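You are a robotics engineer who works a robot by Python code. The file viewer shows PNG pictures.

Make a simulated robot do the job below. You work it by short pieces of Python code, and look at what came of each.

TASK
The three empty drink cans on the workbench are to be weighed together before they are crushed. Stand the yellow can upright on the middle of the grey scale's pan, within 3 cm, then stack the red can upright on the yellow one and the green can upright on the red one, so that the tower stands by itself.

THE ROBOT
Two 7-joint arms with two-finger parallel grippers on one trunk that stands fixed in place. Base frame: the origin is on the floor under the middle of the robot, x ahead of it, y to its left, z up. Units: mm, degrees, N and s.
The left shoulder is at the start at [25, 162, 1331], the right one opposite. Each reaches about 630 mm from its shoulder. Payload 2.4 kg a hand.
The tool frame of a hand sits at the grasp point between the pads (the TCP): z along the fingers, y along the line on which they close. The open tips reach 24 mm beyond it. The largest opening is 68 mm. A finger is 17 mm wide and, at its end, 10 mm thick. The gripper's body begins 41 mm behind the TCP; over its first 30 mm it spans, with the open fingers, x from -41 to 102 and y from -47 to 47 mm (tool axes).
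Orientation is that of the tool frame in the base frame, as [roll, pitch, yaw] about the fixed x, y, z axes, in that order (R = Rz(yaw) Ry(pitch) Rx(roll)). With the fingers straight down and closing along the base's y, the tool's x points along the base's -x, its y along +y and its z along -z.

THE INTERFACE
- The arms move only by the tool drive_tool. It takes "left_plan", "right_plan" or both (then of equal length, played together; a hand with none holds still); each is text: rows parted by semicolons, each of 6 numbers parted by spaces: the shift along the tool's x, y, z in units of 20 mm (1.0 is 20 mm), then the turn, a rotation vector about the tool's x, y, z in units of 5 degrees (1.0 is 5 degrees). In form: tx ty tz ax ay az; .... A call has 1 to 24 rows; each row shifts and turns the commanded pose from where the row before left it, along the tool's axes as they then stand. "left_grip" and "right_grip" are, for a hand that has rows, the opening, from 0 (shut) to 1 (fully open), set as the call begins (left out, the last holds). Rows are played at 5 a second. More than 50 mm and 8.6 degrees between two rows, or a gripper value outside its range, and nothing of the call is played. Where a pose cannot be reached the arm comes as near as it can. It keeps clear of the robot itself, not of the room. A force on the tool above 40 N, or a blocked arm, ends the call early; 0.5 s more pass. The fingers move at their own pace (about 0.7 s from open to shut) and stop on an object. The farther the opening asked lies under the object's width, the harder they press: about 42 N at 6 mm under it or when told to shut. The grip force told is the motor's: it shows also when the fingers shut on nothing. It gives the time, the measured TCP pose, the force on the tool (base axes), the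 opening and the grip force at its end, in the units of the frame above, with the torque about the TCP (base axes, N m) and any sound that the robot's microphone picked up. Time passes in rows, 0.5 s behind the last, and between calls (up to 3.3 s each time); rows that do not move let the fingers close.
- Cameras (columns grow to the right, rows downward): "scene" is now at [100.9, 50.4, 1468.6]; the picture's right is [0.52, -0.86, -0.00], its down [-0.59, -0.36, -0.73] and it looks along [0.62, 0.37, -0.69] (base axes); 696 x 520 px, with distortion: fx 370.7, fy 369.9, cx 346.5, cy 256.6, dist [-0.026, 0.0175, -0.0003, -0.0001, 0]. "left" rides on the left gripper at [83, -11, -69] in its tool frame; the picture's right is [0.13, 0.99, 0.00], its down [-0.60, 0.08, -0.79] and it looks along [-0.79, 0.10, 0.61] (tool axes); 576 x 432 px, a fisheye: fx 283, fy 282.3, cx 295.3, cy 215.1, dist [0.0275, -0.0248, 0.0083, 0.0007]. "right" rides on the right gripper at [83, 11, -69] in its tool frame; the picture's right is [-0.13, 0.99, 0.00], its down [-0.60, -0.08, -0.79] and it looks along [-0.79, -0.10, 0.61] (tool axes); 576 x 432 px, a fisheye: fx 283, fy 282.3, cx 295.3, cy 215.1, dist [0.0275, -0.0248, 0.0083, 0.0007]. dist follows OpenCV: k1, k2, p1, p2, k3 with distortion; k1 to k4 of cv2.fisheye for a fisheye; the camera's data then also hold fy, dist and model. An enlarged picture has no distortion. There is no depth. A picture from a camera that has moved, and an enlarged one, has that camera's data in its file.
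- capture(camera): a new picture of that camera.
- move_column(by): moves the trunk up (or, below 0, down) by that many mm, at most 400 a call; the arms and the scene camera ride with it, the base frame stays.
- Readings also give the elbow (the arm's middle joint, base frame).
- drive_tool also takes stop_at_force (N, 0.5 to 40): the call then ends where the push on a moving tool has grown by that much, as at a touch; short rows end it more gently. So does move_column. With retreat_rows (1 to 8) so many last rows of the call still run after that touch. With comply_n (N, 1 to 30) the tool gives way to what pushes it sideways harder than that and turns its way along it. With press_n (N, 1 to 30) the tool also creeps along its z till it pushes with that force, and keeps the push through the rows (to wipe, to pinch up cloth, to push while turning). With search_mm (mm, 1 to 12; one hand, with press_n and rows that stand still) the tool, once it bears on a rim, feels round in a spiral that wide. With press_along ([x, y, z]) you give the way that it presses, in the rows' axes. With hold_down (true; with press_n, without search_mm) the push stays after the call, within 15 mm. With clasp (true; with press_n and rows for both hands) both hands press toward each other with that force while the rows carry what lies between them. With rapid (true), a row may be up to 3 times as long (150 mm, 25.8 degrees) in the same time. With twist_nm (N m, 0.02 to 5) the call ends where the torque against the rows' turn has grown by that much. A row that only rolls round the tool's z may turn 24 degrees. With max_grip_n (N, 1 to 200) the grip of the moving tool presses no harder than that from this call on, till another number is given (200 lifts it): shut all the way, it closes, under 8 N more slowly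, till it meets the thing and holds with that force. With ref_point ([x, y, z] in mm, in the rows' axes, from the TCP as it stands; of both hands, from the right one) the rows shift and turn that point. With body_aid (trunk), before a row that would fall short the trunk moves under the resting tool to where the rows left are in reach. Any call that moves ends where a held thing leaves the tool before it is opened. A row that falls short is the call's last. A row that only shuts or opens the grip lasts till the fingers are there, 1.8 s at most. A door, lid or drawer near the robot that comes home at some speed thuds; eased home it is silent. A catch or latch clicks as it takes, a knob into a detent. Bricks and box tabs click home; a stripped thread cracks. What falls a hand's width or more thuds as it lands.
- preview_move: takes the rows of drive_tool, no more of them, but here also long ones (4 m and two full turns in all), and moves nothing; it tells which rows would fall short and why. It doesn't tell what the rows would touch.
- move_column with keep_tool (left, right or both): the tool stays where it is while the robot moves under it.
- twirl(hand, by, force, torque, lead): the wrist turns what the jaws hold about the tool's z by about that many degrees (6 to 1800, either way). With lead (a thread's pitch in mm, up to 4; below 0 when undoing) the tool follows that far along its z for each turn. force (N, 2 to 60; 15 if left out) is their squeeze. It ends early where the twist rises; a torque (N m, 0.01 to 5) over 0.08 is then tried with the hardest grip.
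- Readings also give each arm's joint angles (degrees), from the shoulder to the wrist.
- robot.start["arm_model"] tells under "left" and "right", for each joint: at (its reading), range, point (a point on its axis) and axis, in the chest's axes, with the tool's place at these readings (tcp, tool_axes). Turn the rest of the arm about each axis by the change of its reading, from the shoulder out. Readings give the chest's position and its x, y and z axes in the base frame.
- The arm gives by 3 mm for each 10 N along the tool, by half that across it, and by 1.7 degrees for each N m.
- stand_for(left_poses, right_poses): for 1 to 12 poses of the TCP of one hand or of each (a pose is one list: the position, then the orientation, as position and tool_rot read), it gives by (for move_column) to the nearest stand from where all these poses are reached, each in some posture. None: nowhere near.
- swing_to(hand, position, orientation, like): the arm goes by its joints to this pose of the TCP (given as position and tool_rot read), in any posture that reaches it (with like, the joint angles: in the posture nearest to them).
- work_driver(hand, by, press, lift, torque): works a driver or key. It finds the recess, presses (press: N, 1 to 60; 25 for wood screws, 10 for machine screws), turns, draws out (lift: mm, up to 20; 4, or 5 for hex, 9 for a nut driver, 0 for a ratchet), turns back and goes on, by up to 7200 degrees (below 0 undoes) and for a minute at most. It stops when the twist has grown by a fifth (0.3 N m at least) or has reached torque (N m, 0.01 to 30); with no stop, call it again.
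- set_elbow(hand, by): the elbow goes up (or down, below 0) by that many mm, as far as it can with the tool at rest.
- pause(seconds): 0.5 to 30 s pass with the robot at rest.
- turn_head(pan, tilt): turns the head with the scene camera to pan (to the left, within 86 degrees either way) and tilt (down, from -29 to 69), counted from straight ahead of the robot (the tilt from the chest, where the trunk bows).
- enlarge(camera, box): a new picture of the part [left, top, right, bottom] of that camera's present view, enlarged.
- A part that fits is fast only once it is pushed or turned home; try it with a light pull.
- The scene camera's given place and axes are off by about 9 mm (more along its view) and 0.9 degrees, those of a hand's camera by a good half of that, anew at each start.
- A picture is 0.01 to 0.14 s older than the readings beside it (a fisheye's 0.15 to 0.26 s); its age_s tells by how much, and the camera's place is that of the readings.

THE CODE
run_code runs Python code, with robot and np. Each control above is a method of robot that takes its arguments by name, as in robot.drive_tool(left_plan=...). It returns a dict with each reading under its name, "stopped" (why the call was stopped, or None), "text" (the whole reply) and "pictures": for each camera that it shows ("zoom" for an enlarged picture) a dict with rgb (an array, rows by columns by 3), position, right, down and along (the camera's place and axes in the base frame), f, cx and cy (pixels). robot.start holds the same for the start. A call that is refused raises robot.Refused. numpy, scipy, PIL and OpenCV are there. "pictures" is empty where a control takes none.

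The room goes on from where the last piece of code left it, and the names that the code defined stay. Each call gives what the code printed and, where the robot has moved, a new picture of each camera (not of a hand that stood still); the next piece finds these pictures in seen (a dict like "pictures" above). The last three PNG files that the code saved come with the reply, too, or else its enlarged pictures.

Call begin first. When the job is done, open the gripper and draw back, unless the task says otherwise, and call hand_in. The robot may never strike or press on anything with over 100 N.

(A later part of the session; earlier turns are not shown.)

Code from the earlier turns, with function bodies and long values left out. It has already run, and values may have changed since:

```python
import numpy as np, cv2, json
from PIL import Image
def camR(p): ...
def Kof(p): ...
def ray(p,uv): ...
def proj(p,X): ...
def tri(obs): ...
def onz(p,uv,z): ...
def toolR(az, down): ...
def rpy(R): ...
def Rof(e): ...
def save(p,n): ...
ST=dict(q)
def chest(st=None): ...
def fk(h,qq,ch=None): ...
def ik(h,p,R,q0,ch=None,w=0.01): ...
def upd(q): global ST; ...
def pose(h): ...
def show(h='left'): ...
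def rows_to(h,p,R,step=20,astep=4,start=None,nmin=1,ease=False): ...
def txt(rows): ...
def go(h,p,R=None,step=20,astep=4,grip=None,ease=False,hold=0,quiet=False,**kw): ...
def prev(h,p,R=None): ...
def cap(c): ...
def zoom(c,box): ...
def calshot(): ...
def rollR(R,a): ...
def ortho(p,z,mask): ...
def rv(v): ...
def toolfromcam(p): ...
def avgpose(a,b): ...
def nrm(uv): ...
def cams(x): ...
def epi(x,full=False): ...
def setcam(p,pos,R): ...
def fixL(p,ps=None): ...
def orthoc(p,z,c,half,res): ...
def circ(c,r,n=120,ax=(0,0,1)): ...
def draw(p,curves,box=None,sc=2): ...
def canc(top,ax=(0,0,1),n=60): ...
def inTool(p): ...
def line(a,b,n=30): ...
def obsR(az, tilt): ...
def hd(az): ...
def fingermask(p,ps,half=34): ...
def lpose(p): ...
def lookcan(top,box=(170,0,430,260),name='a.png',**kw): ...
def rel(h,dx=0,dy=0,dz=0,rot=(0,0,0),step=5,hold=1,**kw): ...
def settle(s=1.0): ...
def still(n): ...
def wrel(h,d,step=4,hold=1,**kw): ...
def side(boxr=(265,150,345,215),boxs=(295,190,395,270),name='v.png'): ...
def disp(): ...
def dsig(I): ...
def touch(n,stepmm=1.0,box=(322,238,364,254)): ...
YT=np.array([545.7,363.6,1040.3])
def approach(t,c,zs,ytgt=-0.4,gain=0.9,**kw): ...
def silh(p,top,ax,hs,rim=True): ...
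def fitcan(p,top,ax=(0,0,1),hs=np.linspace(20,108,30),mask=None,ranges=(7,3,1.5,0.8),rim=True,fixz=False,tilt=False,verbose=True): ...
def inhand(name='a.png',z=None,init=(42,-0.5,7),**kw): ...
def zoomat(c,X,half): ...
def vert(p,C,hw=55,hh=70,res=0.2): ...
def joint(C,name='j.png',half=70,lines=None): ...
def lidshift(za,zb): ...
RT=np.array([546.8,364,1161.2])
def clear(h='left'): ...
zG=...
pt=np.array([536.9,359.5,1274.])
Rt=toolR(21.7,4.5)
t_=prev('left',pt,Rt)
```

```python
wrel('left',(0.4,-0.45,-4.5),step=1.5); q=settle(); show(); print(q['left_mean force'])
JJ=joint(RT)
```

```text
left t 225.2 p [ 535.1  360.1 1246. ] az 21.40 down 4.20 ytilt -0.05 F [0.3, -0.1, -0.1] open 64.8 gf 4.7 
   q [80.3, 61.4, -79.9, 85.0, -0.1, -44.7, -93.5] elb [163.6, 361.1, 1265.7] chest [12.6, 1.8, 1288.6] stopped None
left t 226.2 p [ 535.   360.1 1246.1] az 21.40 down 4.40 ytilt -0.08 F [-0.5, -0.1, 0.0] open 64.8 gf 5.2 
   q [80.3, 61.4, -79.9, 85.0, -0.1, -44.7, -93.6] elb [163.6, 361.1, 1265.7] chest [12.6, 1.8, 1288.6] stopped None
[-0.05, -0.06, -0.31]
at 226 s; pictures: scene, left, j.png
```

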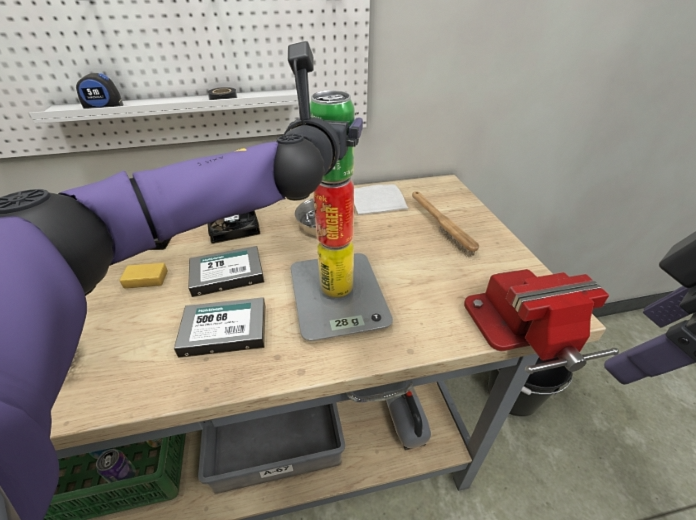

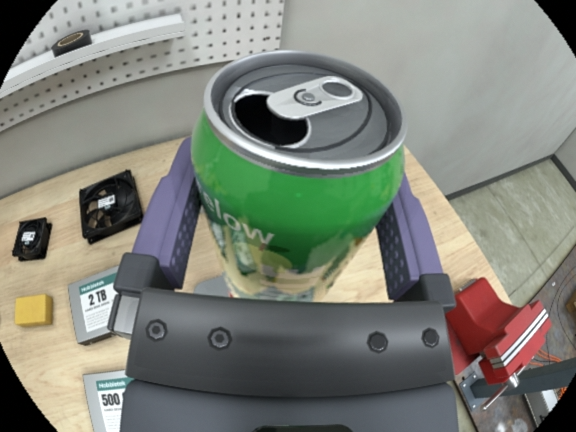

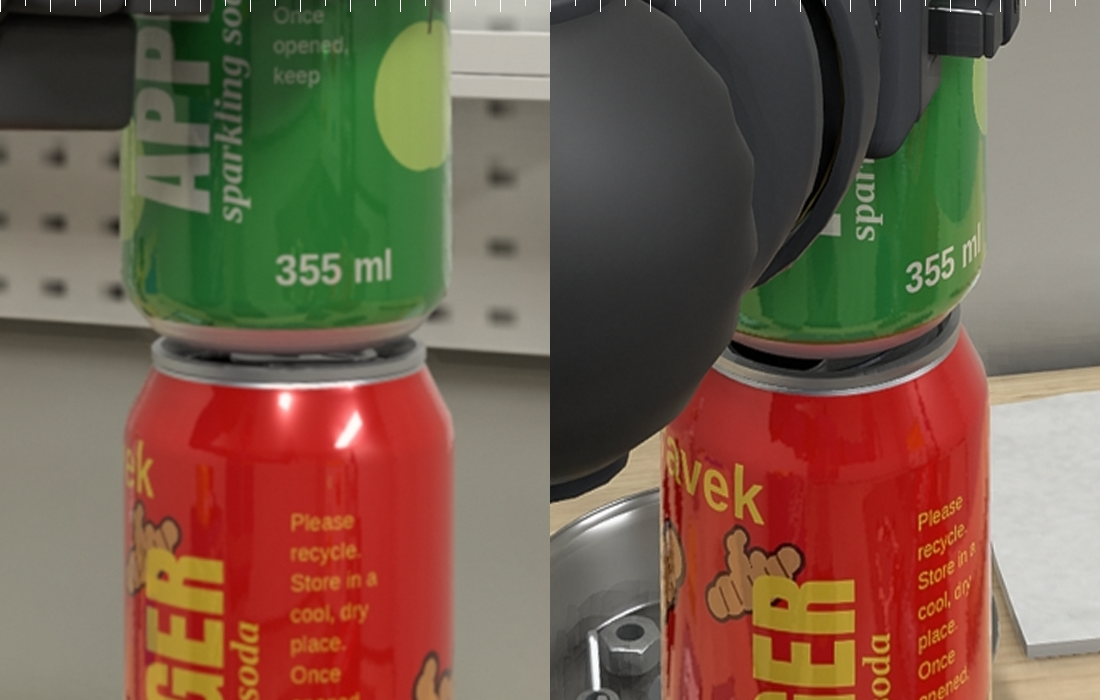

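```python
wrel('left',(0.45,-0.35,-1.2),step=1.5,hold=0); settle()
DB=(327,315,367,331)
touch(9,0.5,box=DB)
JJ=joint(RT)
```

```text
left t 226.9 p [ 535.6  359.2 1245.2] az 21.50 down 4.20 ytilt -0.06 F [1.2, -0.4, 0.2] open 64.8 gf 5.2 
   q [80.1, 61.3, -79.9, 85.0, -0.4, -44.8, -93.3] elb [163.6, 361.1, 1265.7] chest [12.6, 1.7, 1288.6] stopped None
left t 228.5 p [ 537.7  358.2 1244.5] az 21.30 down 4.40 ytilt -0.07 F [-0.4, -0.5, -0.3] open 64.8 gf 5.6 
   q [80.1, 61.1, -79.9, 84.8, -0.5, -44.8, -93.2] elb [166.3, 360.2, 1264.6] chest [12.7, 1.7, 1288.6] stopped None
   mean F [0.05, -0.03, -0.04] disp change 0.041
left t 230.0 p [ 537.4  358.6 1244.1] az 21.30 down 4.40 ytilt -0.06 F [-0.3, -0.7, 0.1] open 64.8 gf 5.6 
   q [80.0, 61.2, -79.9, 84.8, -0.6, -44.8, -93.1] elb [161.9, 359.6, 1264.2] chest [12.6, 1.8, 1288.6] stopped None
   mean F [-0.06, 0.19, -0.08] disp change 0.087
at 231 s; pictures: scene, d.png, j.png
```

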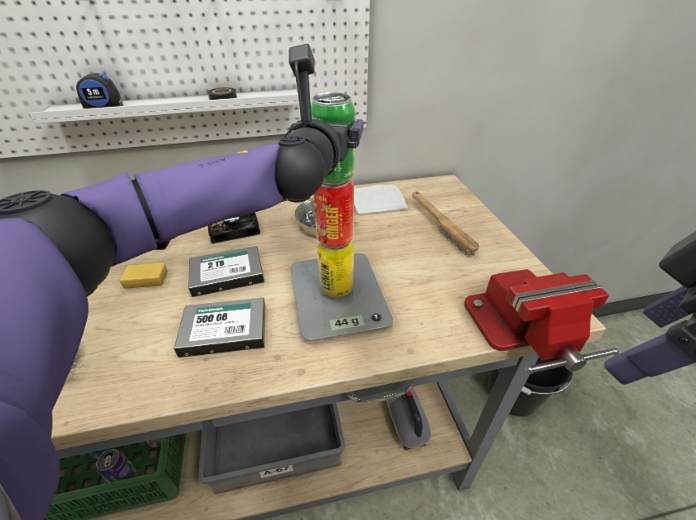

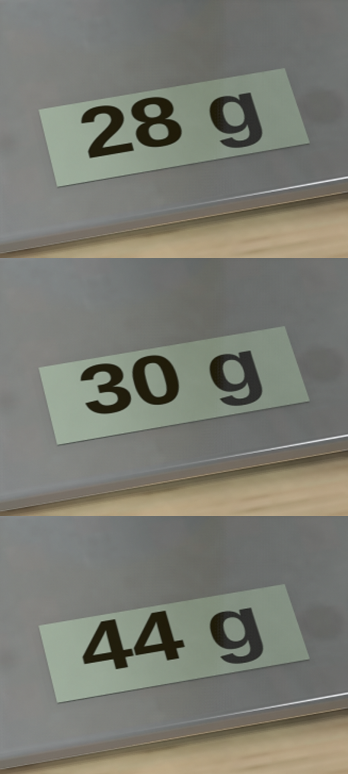

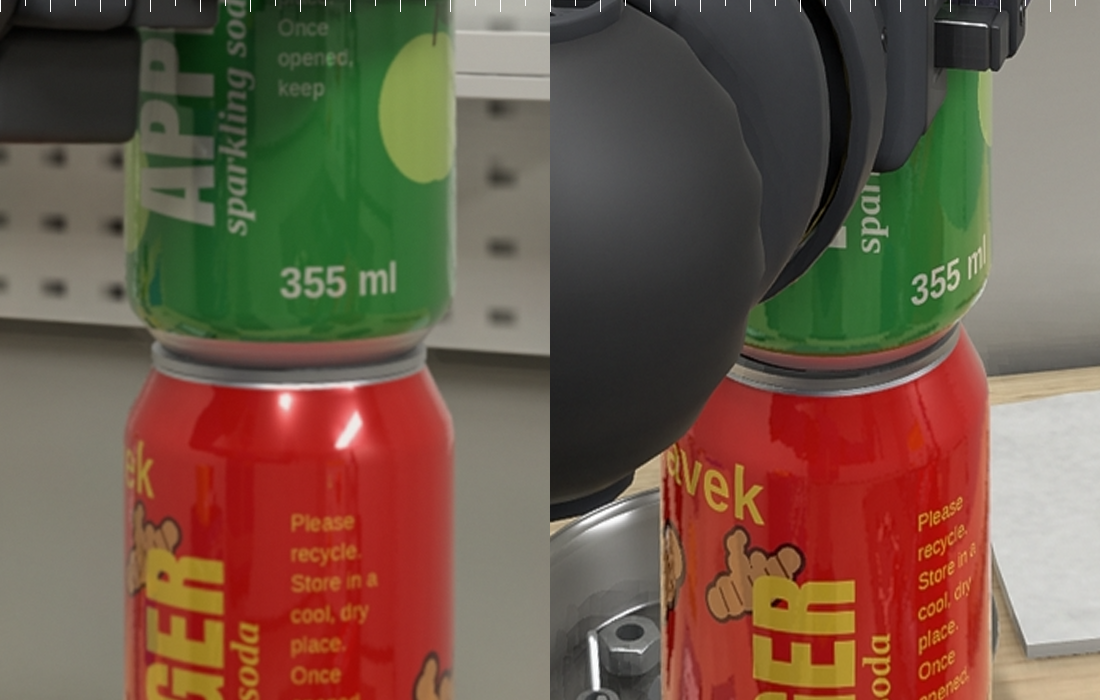

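```python
touch(1,0.2,box=DB)
zh=zoom('left',(150,10,450,300)); lidshift(zG,zh)
q=upd(robot.drive_tool(left_plan=still(5),left_grip=1)); settle(); show()
zo=zoom('left',(150,10,450,300)); lidshift(zh,zo)
JJ=joint(RT)
```

```text
left t 231.4 p [ 537.4  358.6 1244.1] az 21.40 down 4.40 ytilt -0.07 F [0.1, -0.1, -0.4] open 64.8 gf 5.7 
   q [80.0, 61.2, -79.9, 84.8, -0.6, -44.8, -93.1] elb [161.9, 359.6, 1264.2] chest [12.6, 1.8, 1288.6] stopped None
   mean F [0.13, 0.03, -0.08] disp change 0.096
lid shift px 0 0 ~mm 0.00 0.00 score 0.99
left t 234.8 p [ 536.5  358.3 1243.6] az 21.40 down 4.40 ytilt -0.03 F [0.4, 0.4, -0.7] open 67.8 gf 0.1 
   q [79.9, 61.3, -79.9, 85.1, -0.5, -44.9, -93.1] elb [163.9, 359.6, 1263.4] chest [12.6, 1.8, 1288.6] stopped None
lid shift px -10 -8 ~mm -2.02 -1.62 score 0.92
at 235 s; pictures: scene, left, d.png, j.png
```

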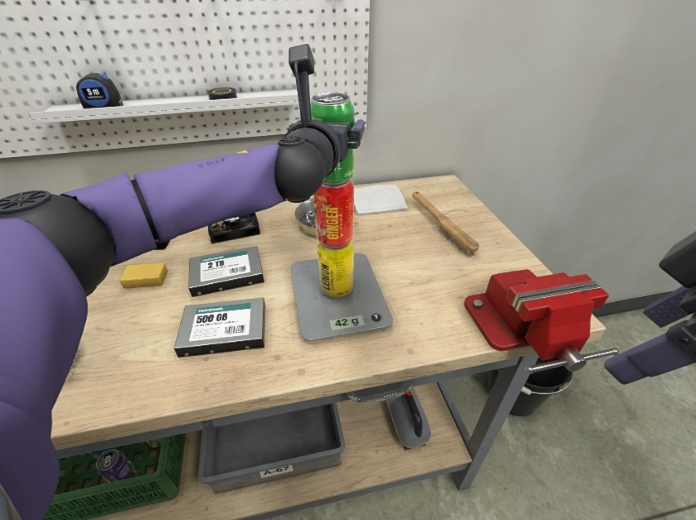

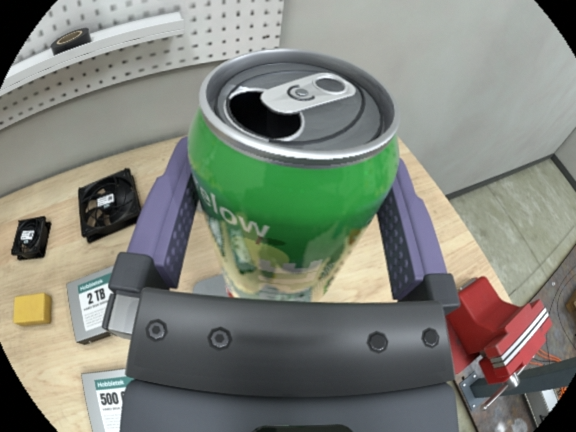

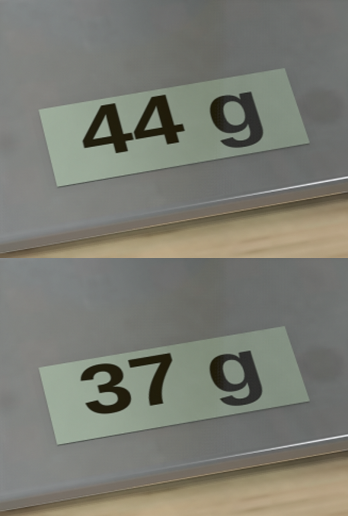

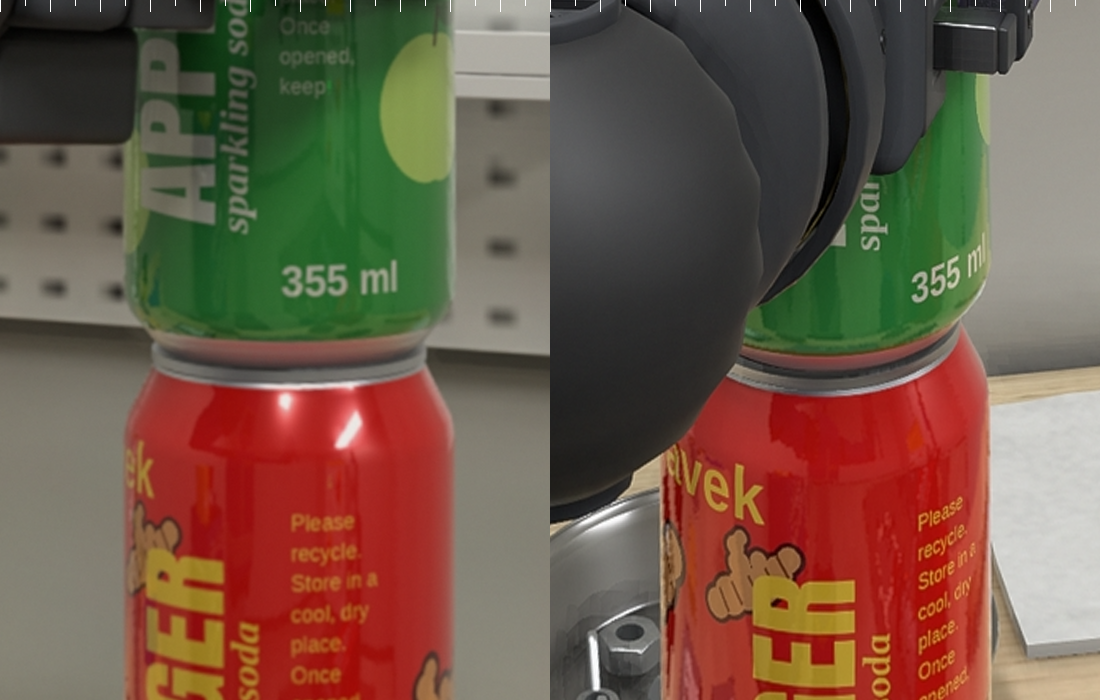

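```python
rel('left',dy=-1.2,step=0.4); settle()
zo2=zoom('left',(150,10,450,300)); lidshift(zh,zo2)
ims=[]
for C in (RT,YT):
    row=[]
    for cn in ('right','scene'):
        z=zoomat(cn,C,42); I,e=vert(z,C,hw=42,hh=25,res=0.125); row.append(I)
    ims.append(np.hstack(row))
Image.fromarray(np.vstack(ims)).save('j.png')
row=[]
for cn in ('right','scene'):
    C=np.array([546.,364,1105]); z=zoomat(cn,C,185); I,e=vert(z,C,hw=70,hh=200,res=0.35); I=I.copy()
    I[::6,::25]=(255,0,255); row.append(I)
Image.fromarray(np.hstack(row)).save('t.png')
```

```text
left t 235.7 p [ 536.1  359.6 1241.8] az 21.40 down 4.40 ytilt -0.03 F [0.5, -0.2, -0.7] open 67.8 gf 0.0 
   q [79.9, 61.5, -79.8, 85.0, -0.5, -44.7, -93.1] elb [158.4, 359.2, 1262.3] chest [12.5, 1.8, 1288.6] stopped None
lid shift px -3 -8 ~mm -0.61 -1.62 score 0.92
at 237 s; pictures: scene, j.png, t.png
```

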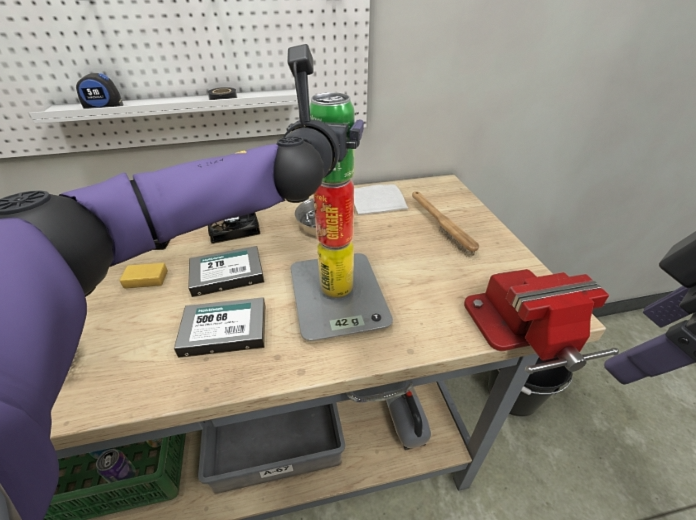

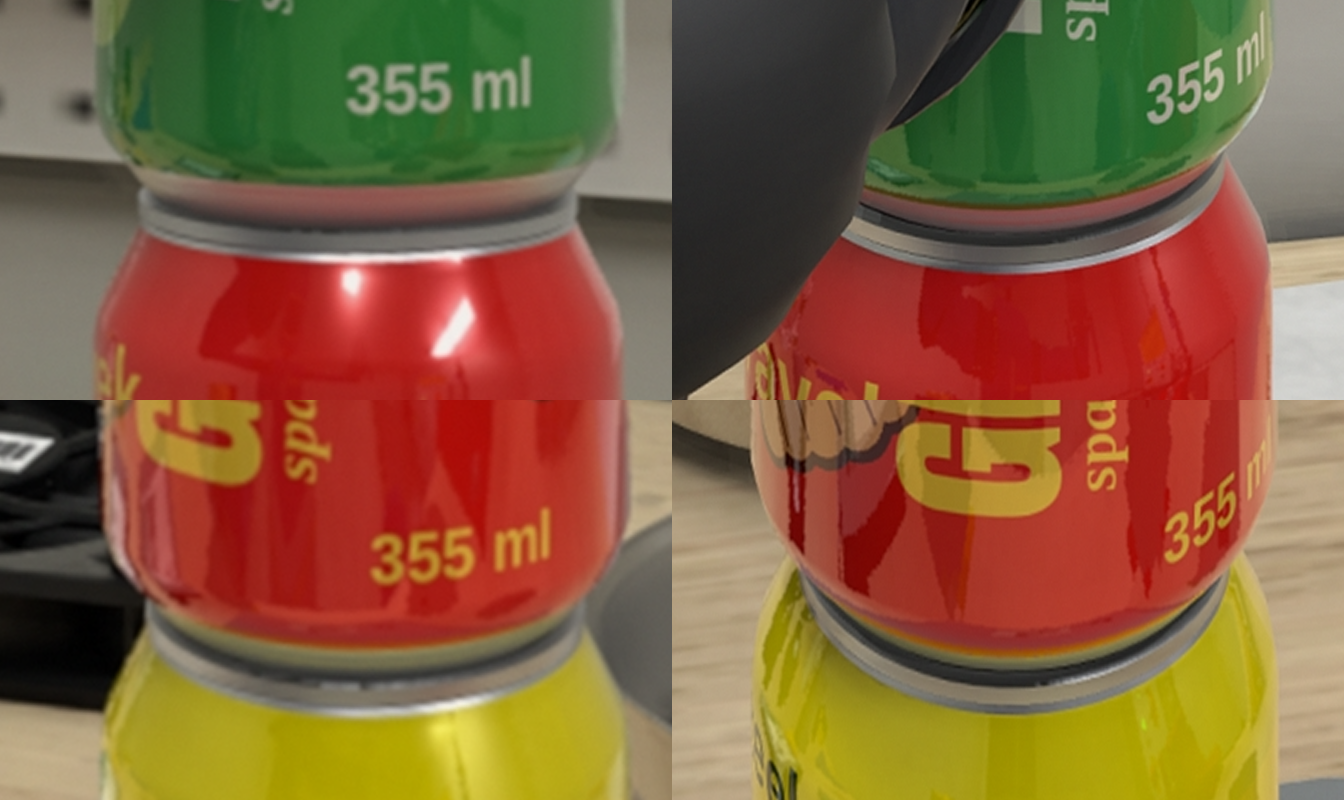

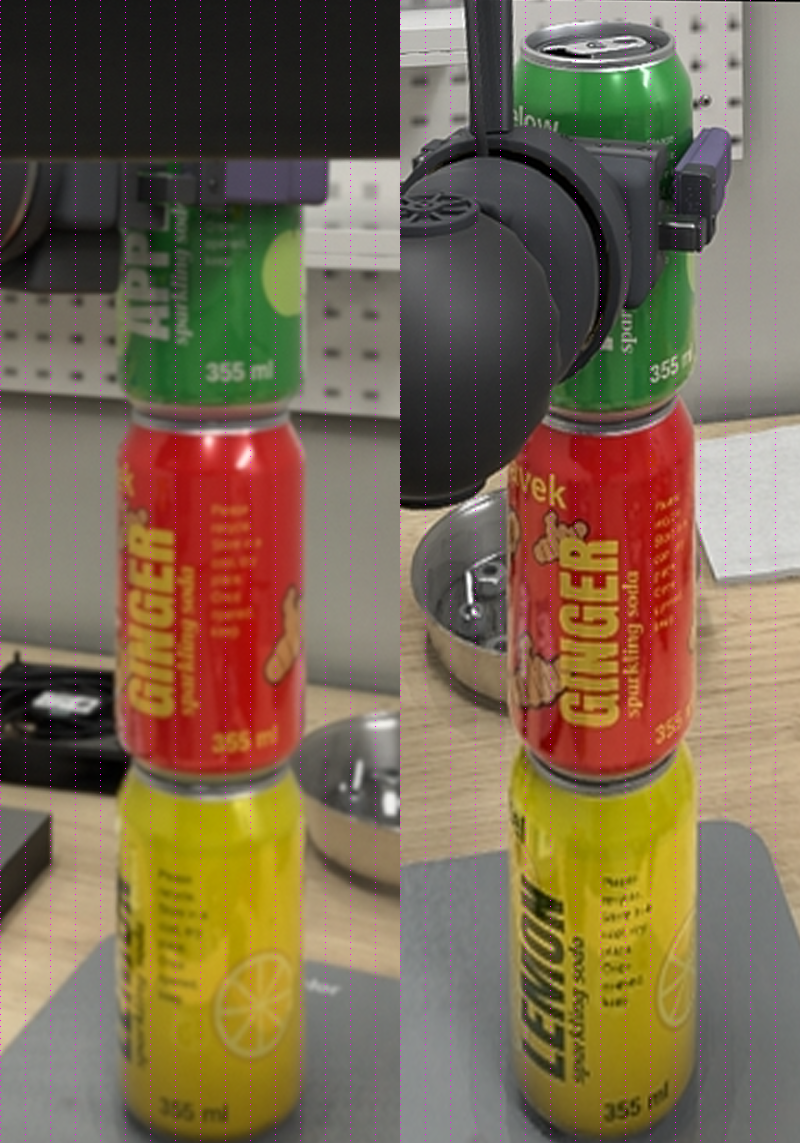

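```python
GT=RT+[1,1.5,121.5]
rel('left',dz=-8,step=1); settle()
t,c,ps,z=lookcan(GT,box=(160,0,440,280),hs=np.linspace(19,80,30),ranges=(3,2,1,.8),name=None)
if abs(c[1]+0.3)<1.5 and c[2]>16:
    rel('left',dz=-16,step=1.5); settle()
    t,c,ps,z=lookcan(t,box=(160,0,440,280),hs=np.linspace(19,80,30),ranges=(3,2,1,.8))
JJ=joint(RT)
```

```text
left t 238.8 p [ 528.2  356.6 1245.2] az 21.40 down 4.40 ytilt -0.03 F [0.5, -0.4, -0.2] open 67.8 gf 0.0 
   q [79.6, 63.1, -79.7, 88.4, -0.5, -46.5, -92.9] elb [156.0, 363.8, 1265.8] chest [12.5, 1.8, 1288.6] stopped None
fit [ 547.61  365.17 1283.19    0.      0.  ] n 95 med res 0.15
top [ 547.61  365.17 1283.19] | in tool: top [39.48 -0.92 18.39] axis at pads y -0.86 z 21.41
left t 242.2 p [ 511.8  351.5 1246.3] az 21.40 down 4.40 ytilt -0.04 F [0.4, 0.2, -0.6] open 67.8 gf 0.1 
   q [79.0, 66.1, -79.5, 95.0, -0.4, -50.0, -92.5] elb [146.5, 370.9, 1267.1] chest [12.4, 1.7, 1288.6] stopped None
fit [ 548.83  365.46 1281.7     0.      0.  ] n 119 med res 0.20
top [ 548.83  365.46 1281.7 ] | in tool: top [38.85 -0.32 36.05] axis at pads y -0.30 z 39.04
at 243 s; pictures: scene, left, a.png, j.png
```

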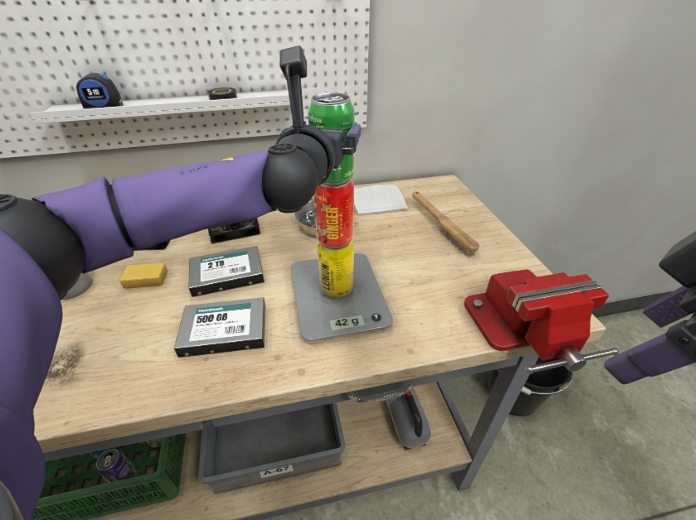

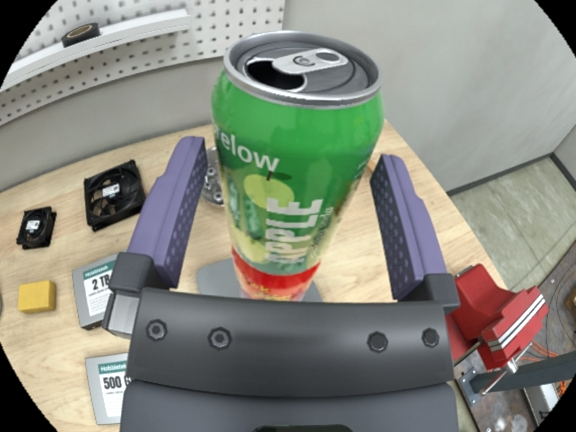

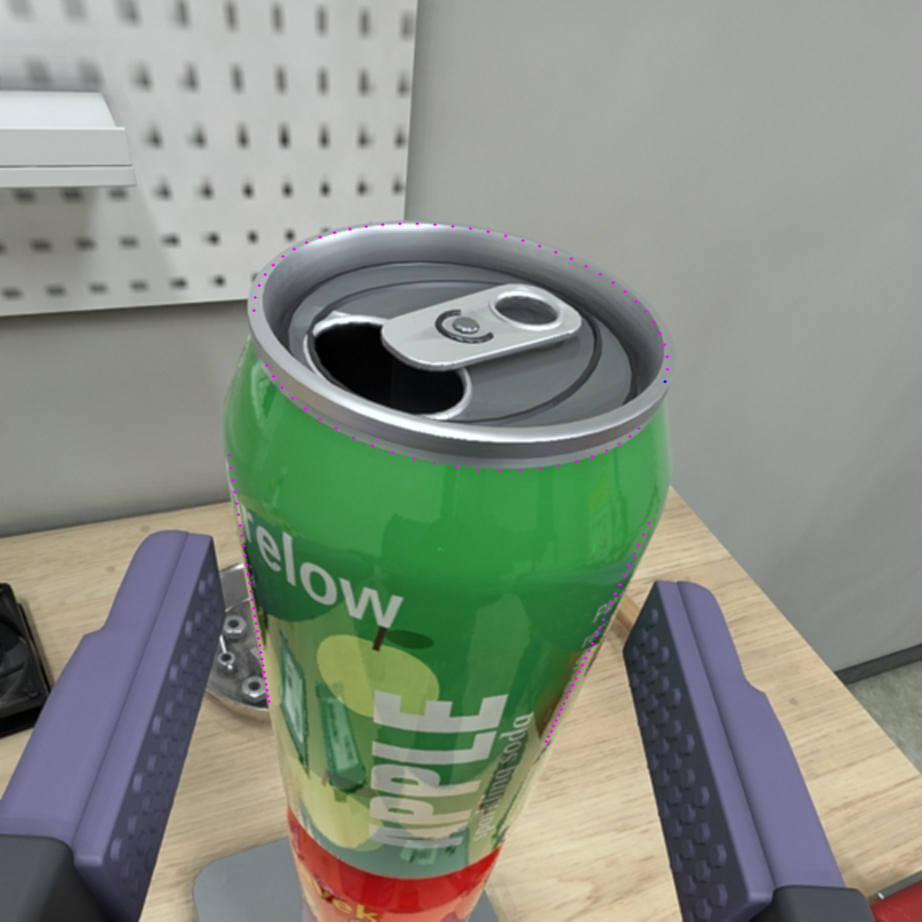

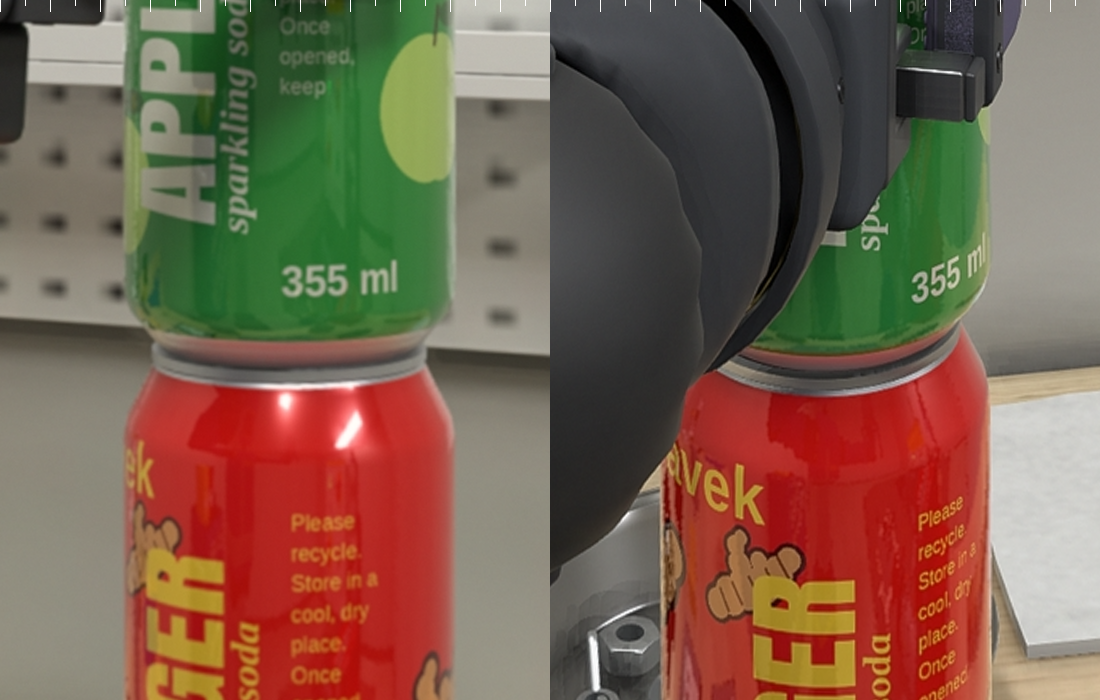

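```python
rel('left',dz=-30,step=4,hold=0)
rel('left',dz=-100,step=8); settle(2)
C=np.array([546.,364,1105])
za=zoomat('scene',C,190); settle(20); zb=zoomat('scene',C,190)
Ia,_=vert(za,C,hw=70,hh=205,res=0.4); Ib,_=vert(zb,C,hw=70,hh=205,res=0.4)
g=lambda I: cv2.cvtColor(I,cv2.COLOR_RGB2GRAY).astype(np.float32)
for n,(a,b) in dict(green=(90,330),red=(400,630),yellow=(700,930)).items(): print(n,'drift mm',np.array(cv2.phaseCorrelate(g(Ia)[a:b,90:270],g(Ib)[a:b,90:270])[0])*0.4)
Ir,_=vert(zoomat('right',C,190),C,hw=70,hh=205,res=0.4)
Image.fromarray(np.hstack([Ia,Ib,Ir])).save('t.png')
zl=fixL(zoom('left',(200,130,370,300)))
Image.fromarray(draw(zl,[(circ((545.7,363.6,930),33,40),(255,0,255)),(circ((522.1,259.6,919),9,16),(255,0,255))],sc=1.3)).save('a.png')
print('yellow to pan middle, mm',np.linalg.norm(YT[:2]-[543,359.5])); print(ST['left_position'],ST['right_position'])
```

```text
left t 245.1 p [ 485.3  341.2 1246.8] az 21.60 down 4.40 ytilt -0.02 F [0.6, 0.2, 0.6] open 67.8 gf 0.1 
   q [77.8, 71.0, -79.1, 105.6, -0.7, -55.7, -91.6] elb [128.2, 378.5, 1270.0] chest [13.7, 1.6, 1288.5] stopped None
left t 248.2 p [ 391.5  302.3 1254.6] az 21.50 down 4.40 ytilt -0.04 F [0.2, -0.2, -0.9] open 67.8 gf 0.0 
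   q [75.1, 84.3, -77.9, 136.1, -0.6, -73.1, -89.3] elb [75.2, 397.8, 1279.0] chest [12.6, 2.4, 1288.4] stopped None
green drift mm [ 0. -0.]
red drift mm [ 0. -0.]
yellow drift mm [0.01 0.  ]
yellow to pan middle, mm 4.909175083453475
[391.1, 302.5, 1254.7] [368.4, -40.3, 1224.4]
at 270 s; pictures: scene, left, t.png, a.png
```

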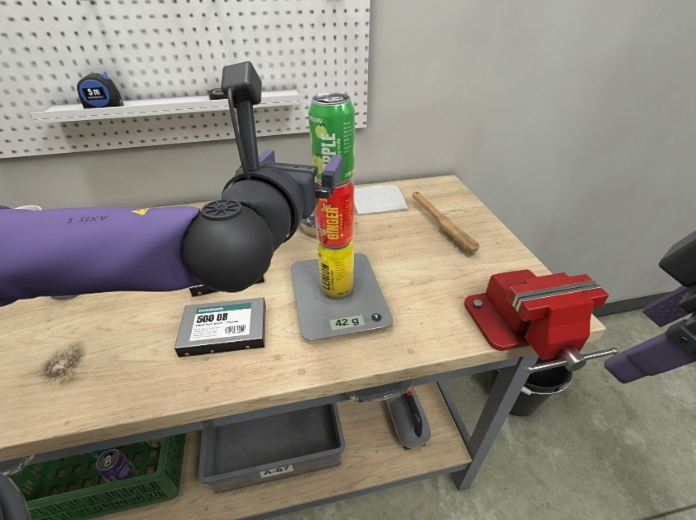

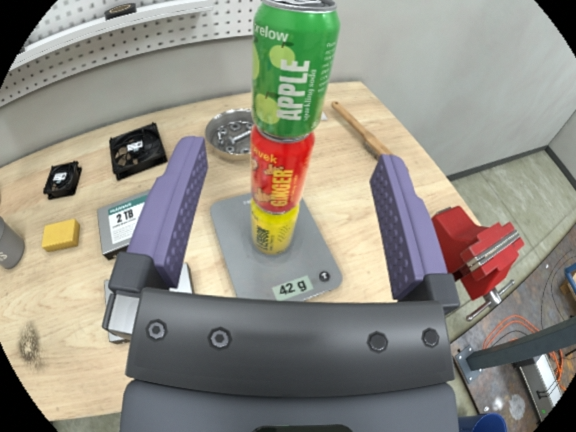

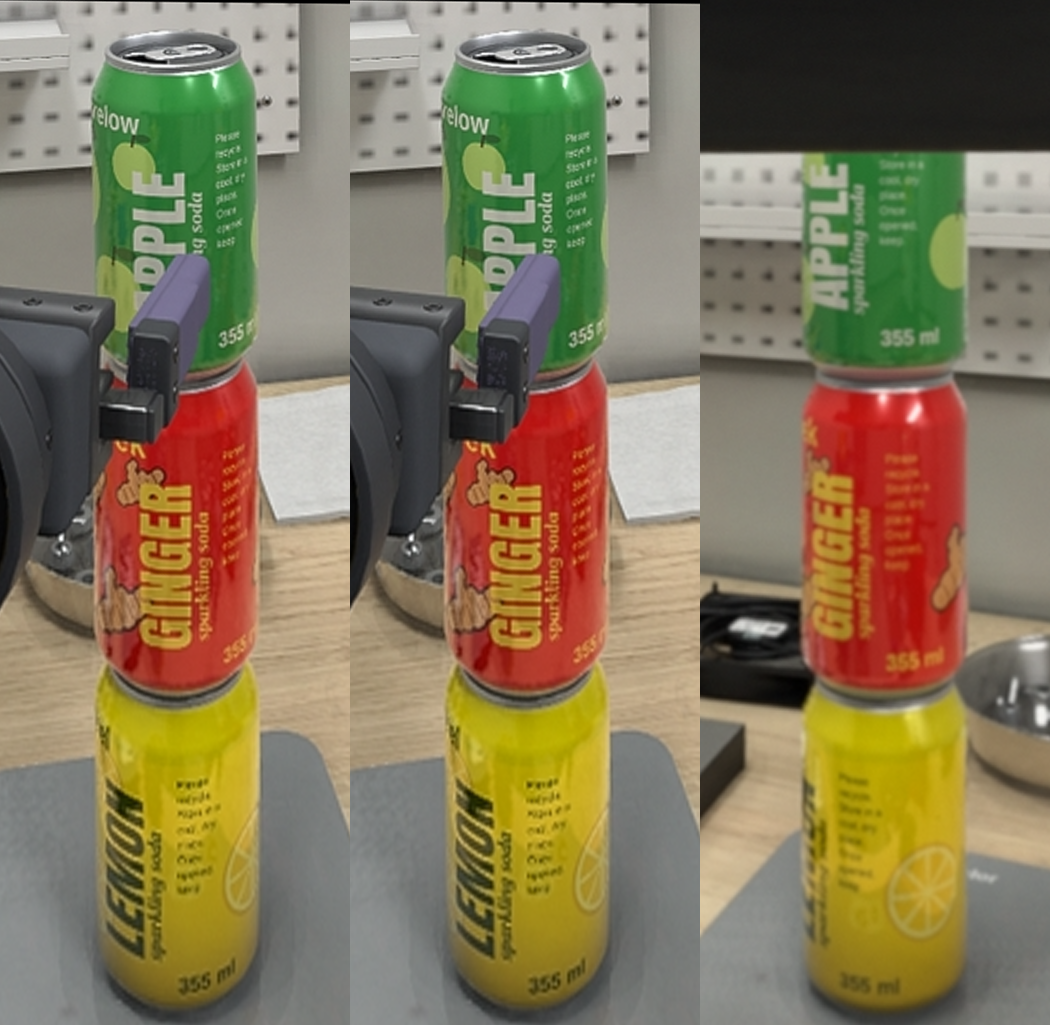

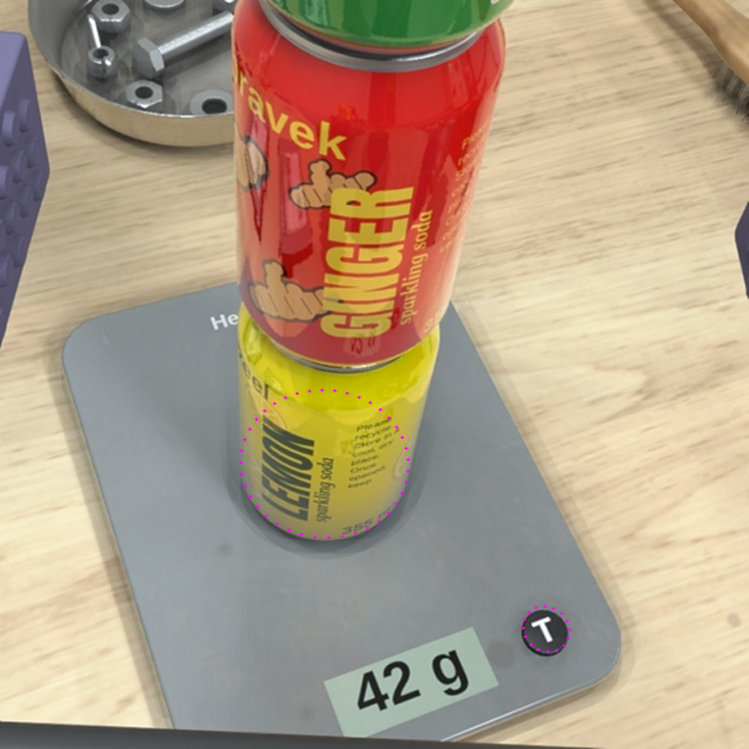

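Request:
hand_in()

```text
Handed in.
```

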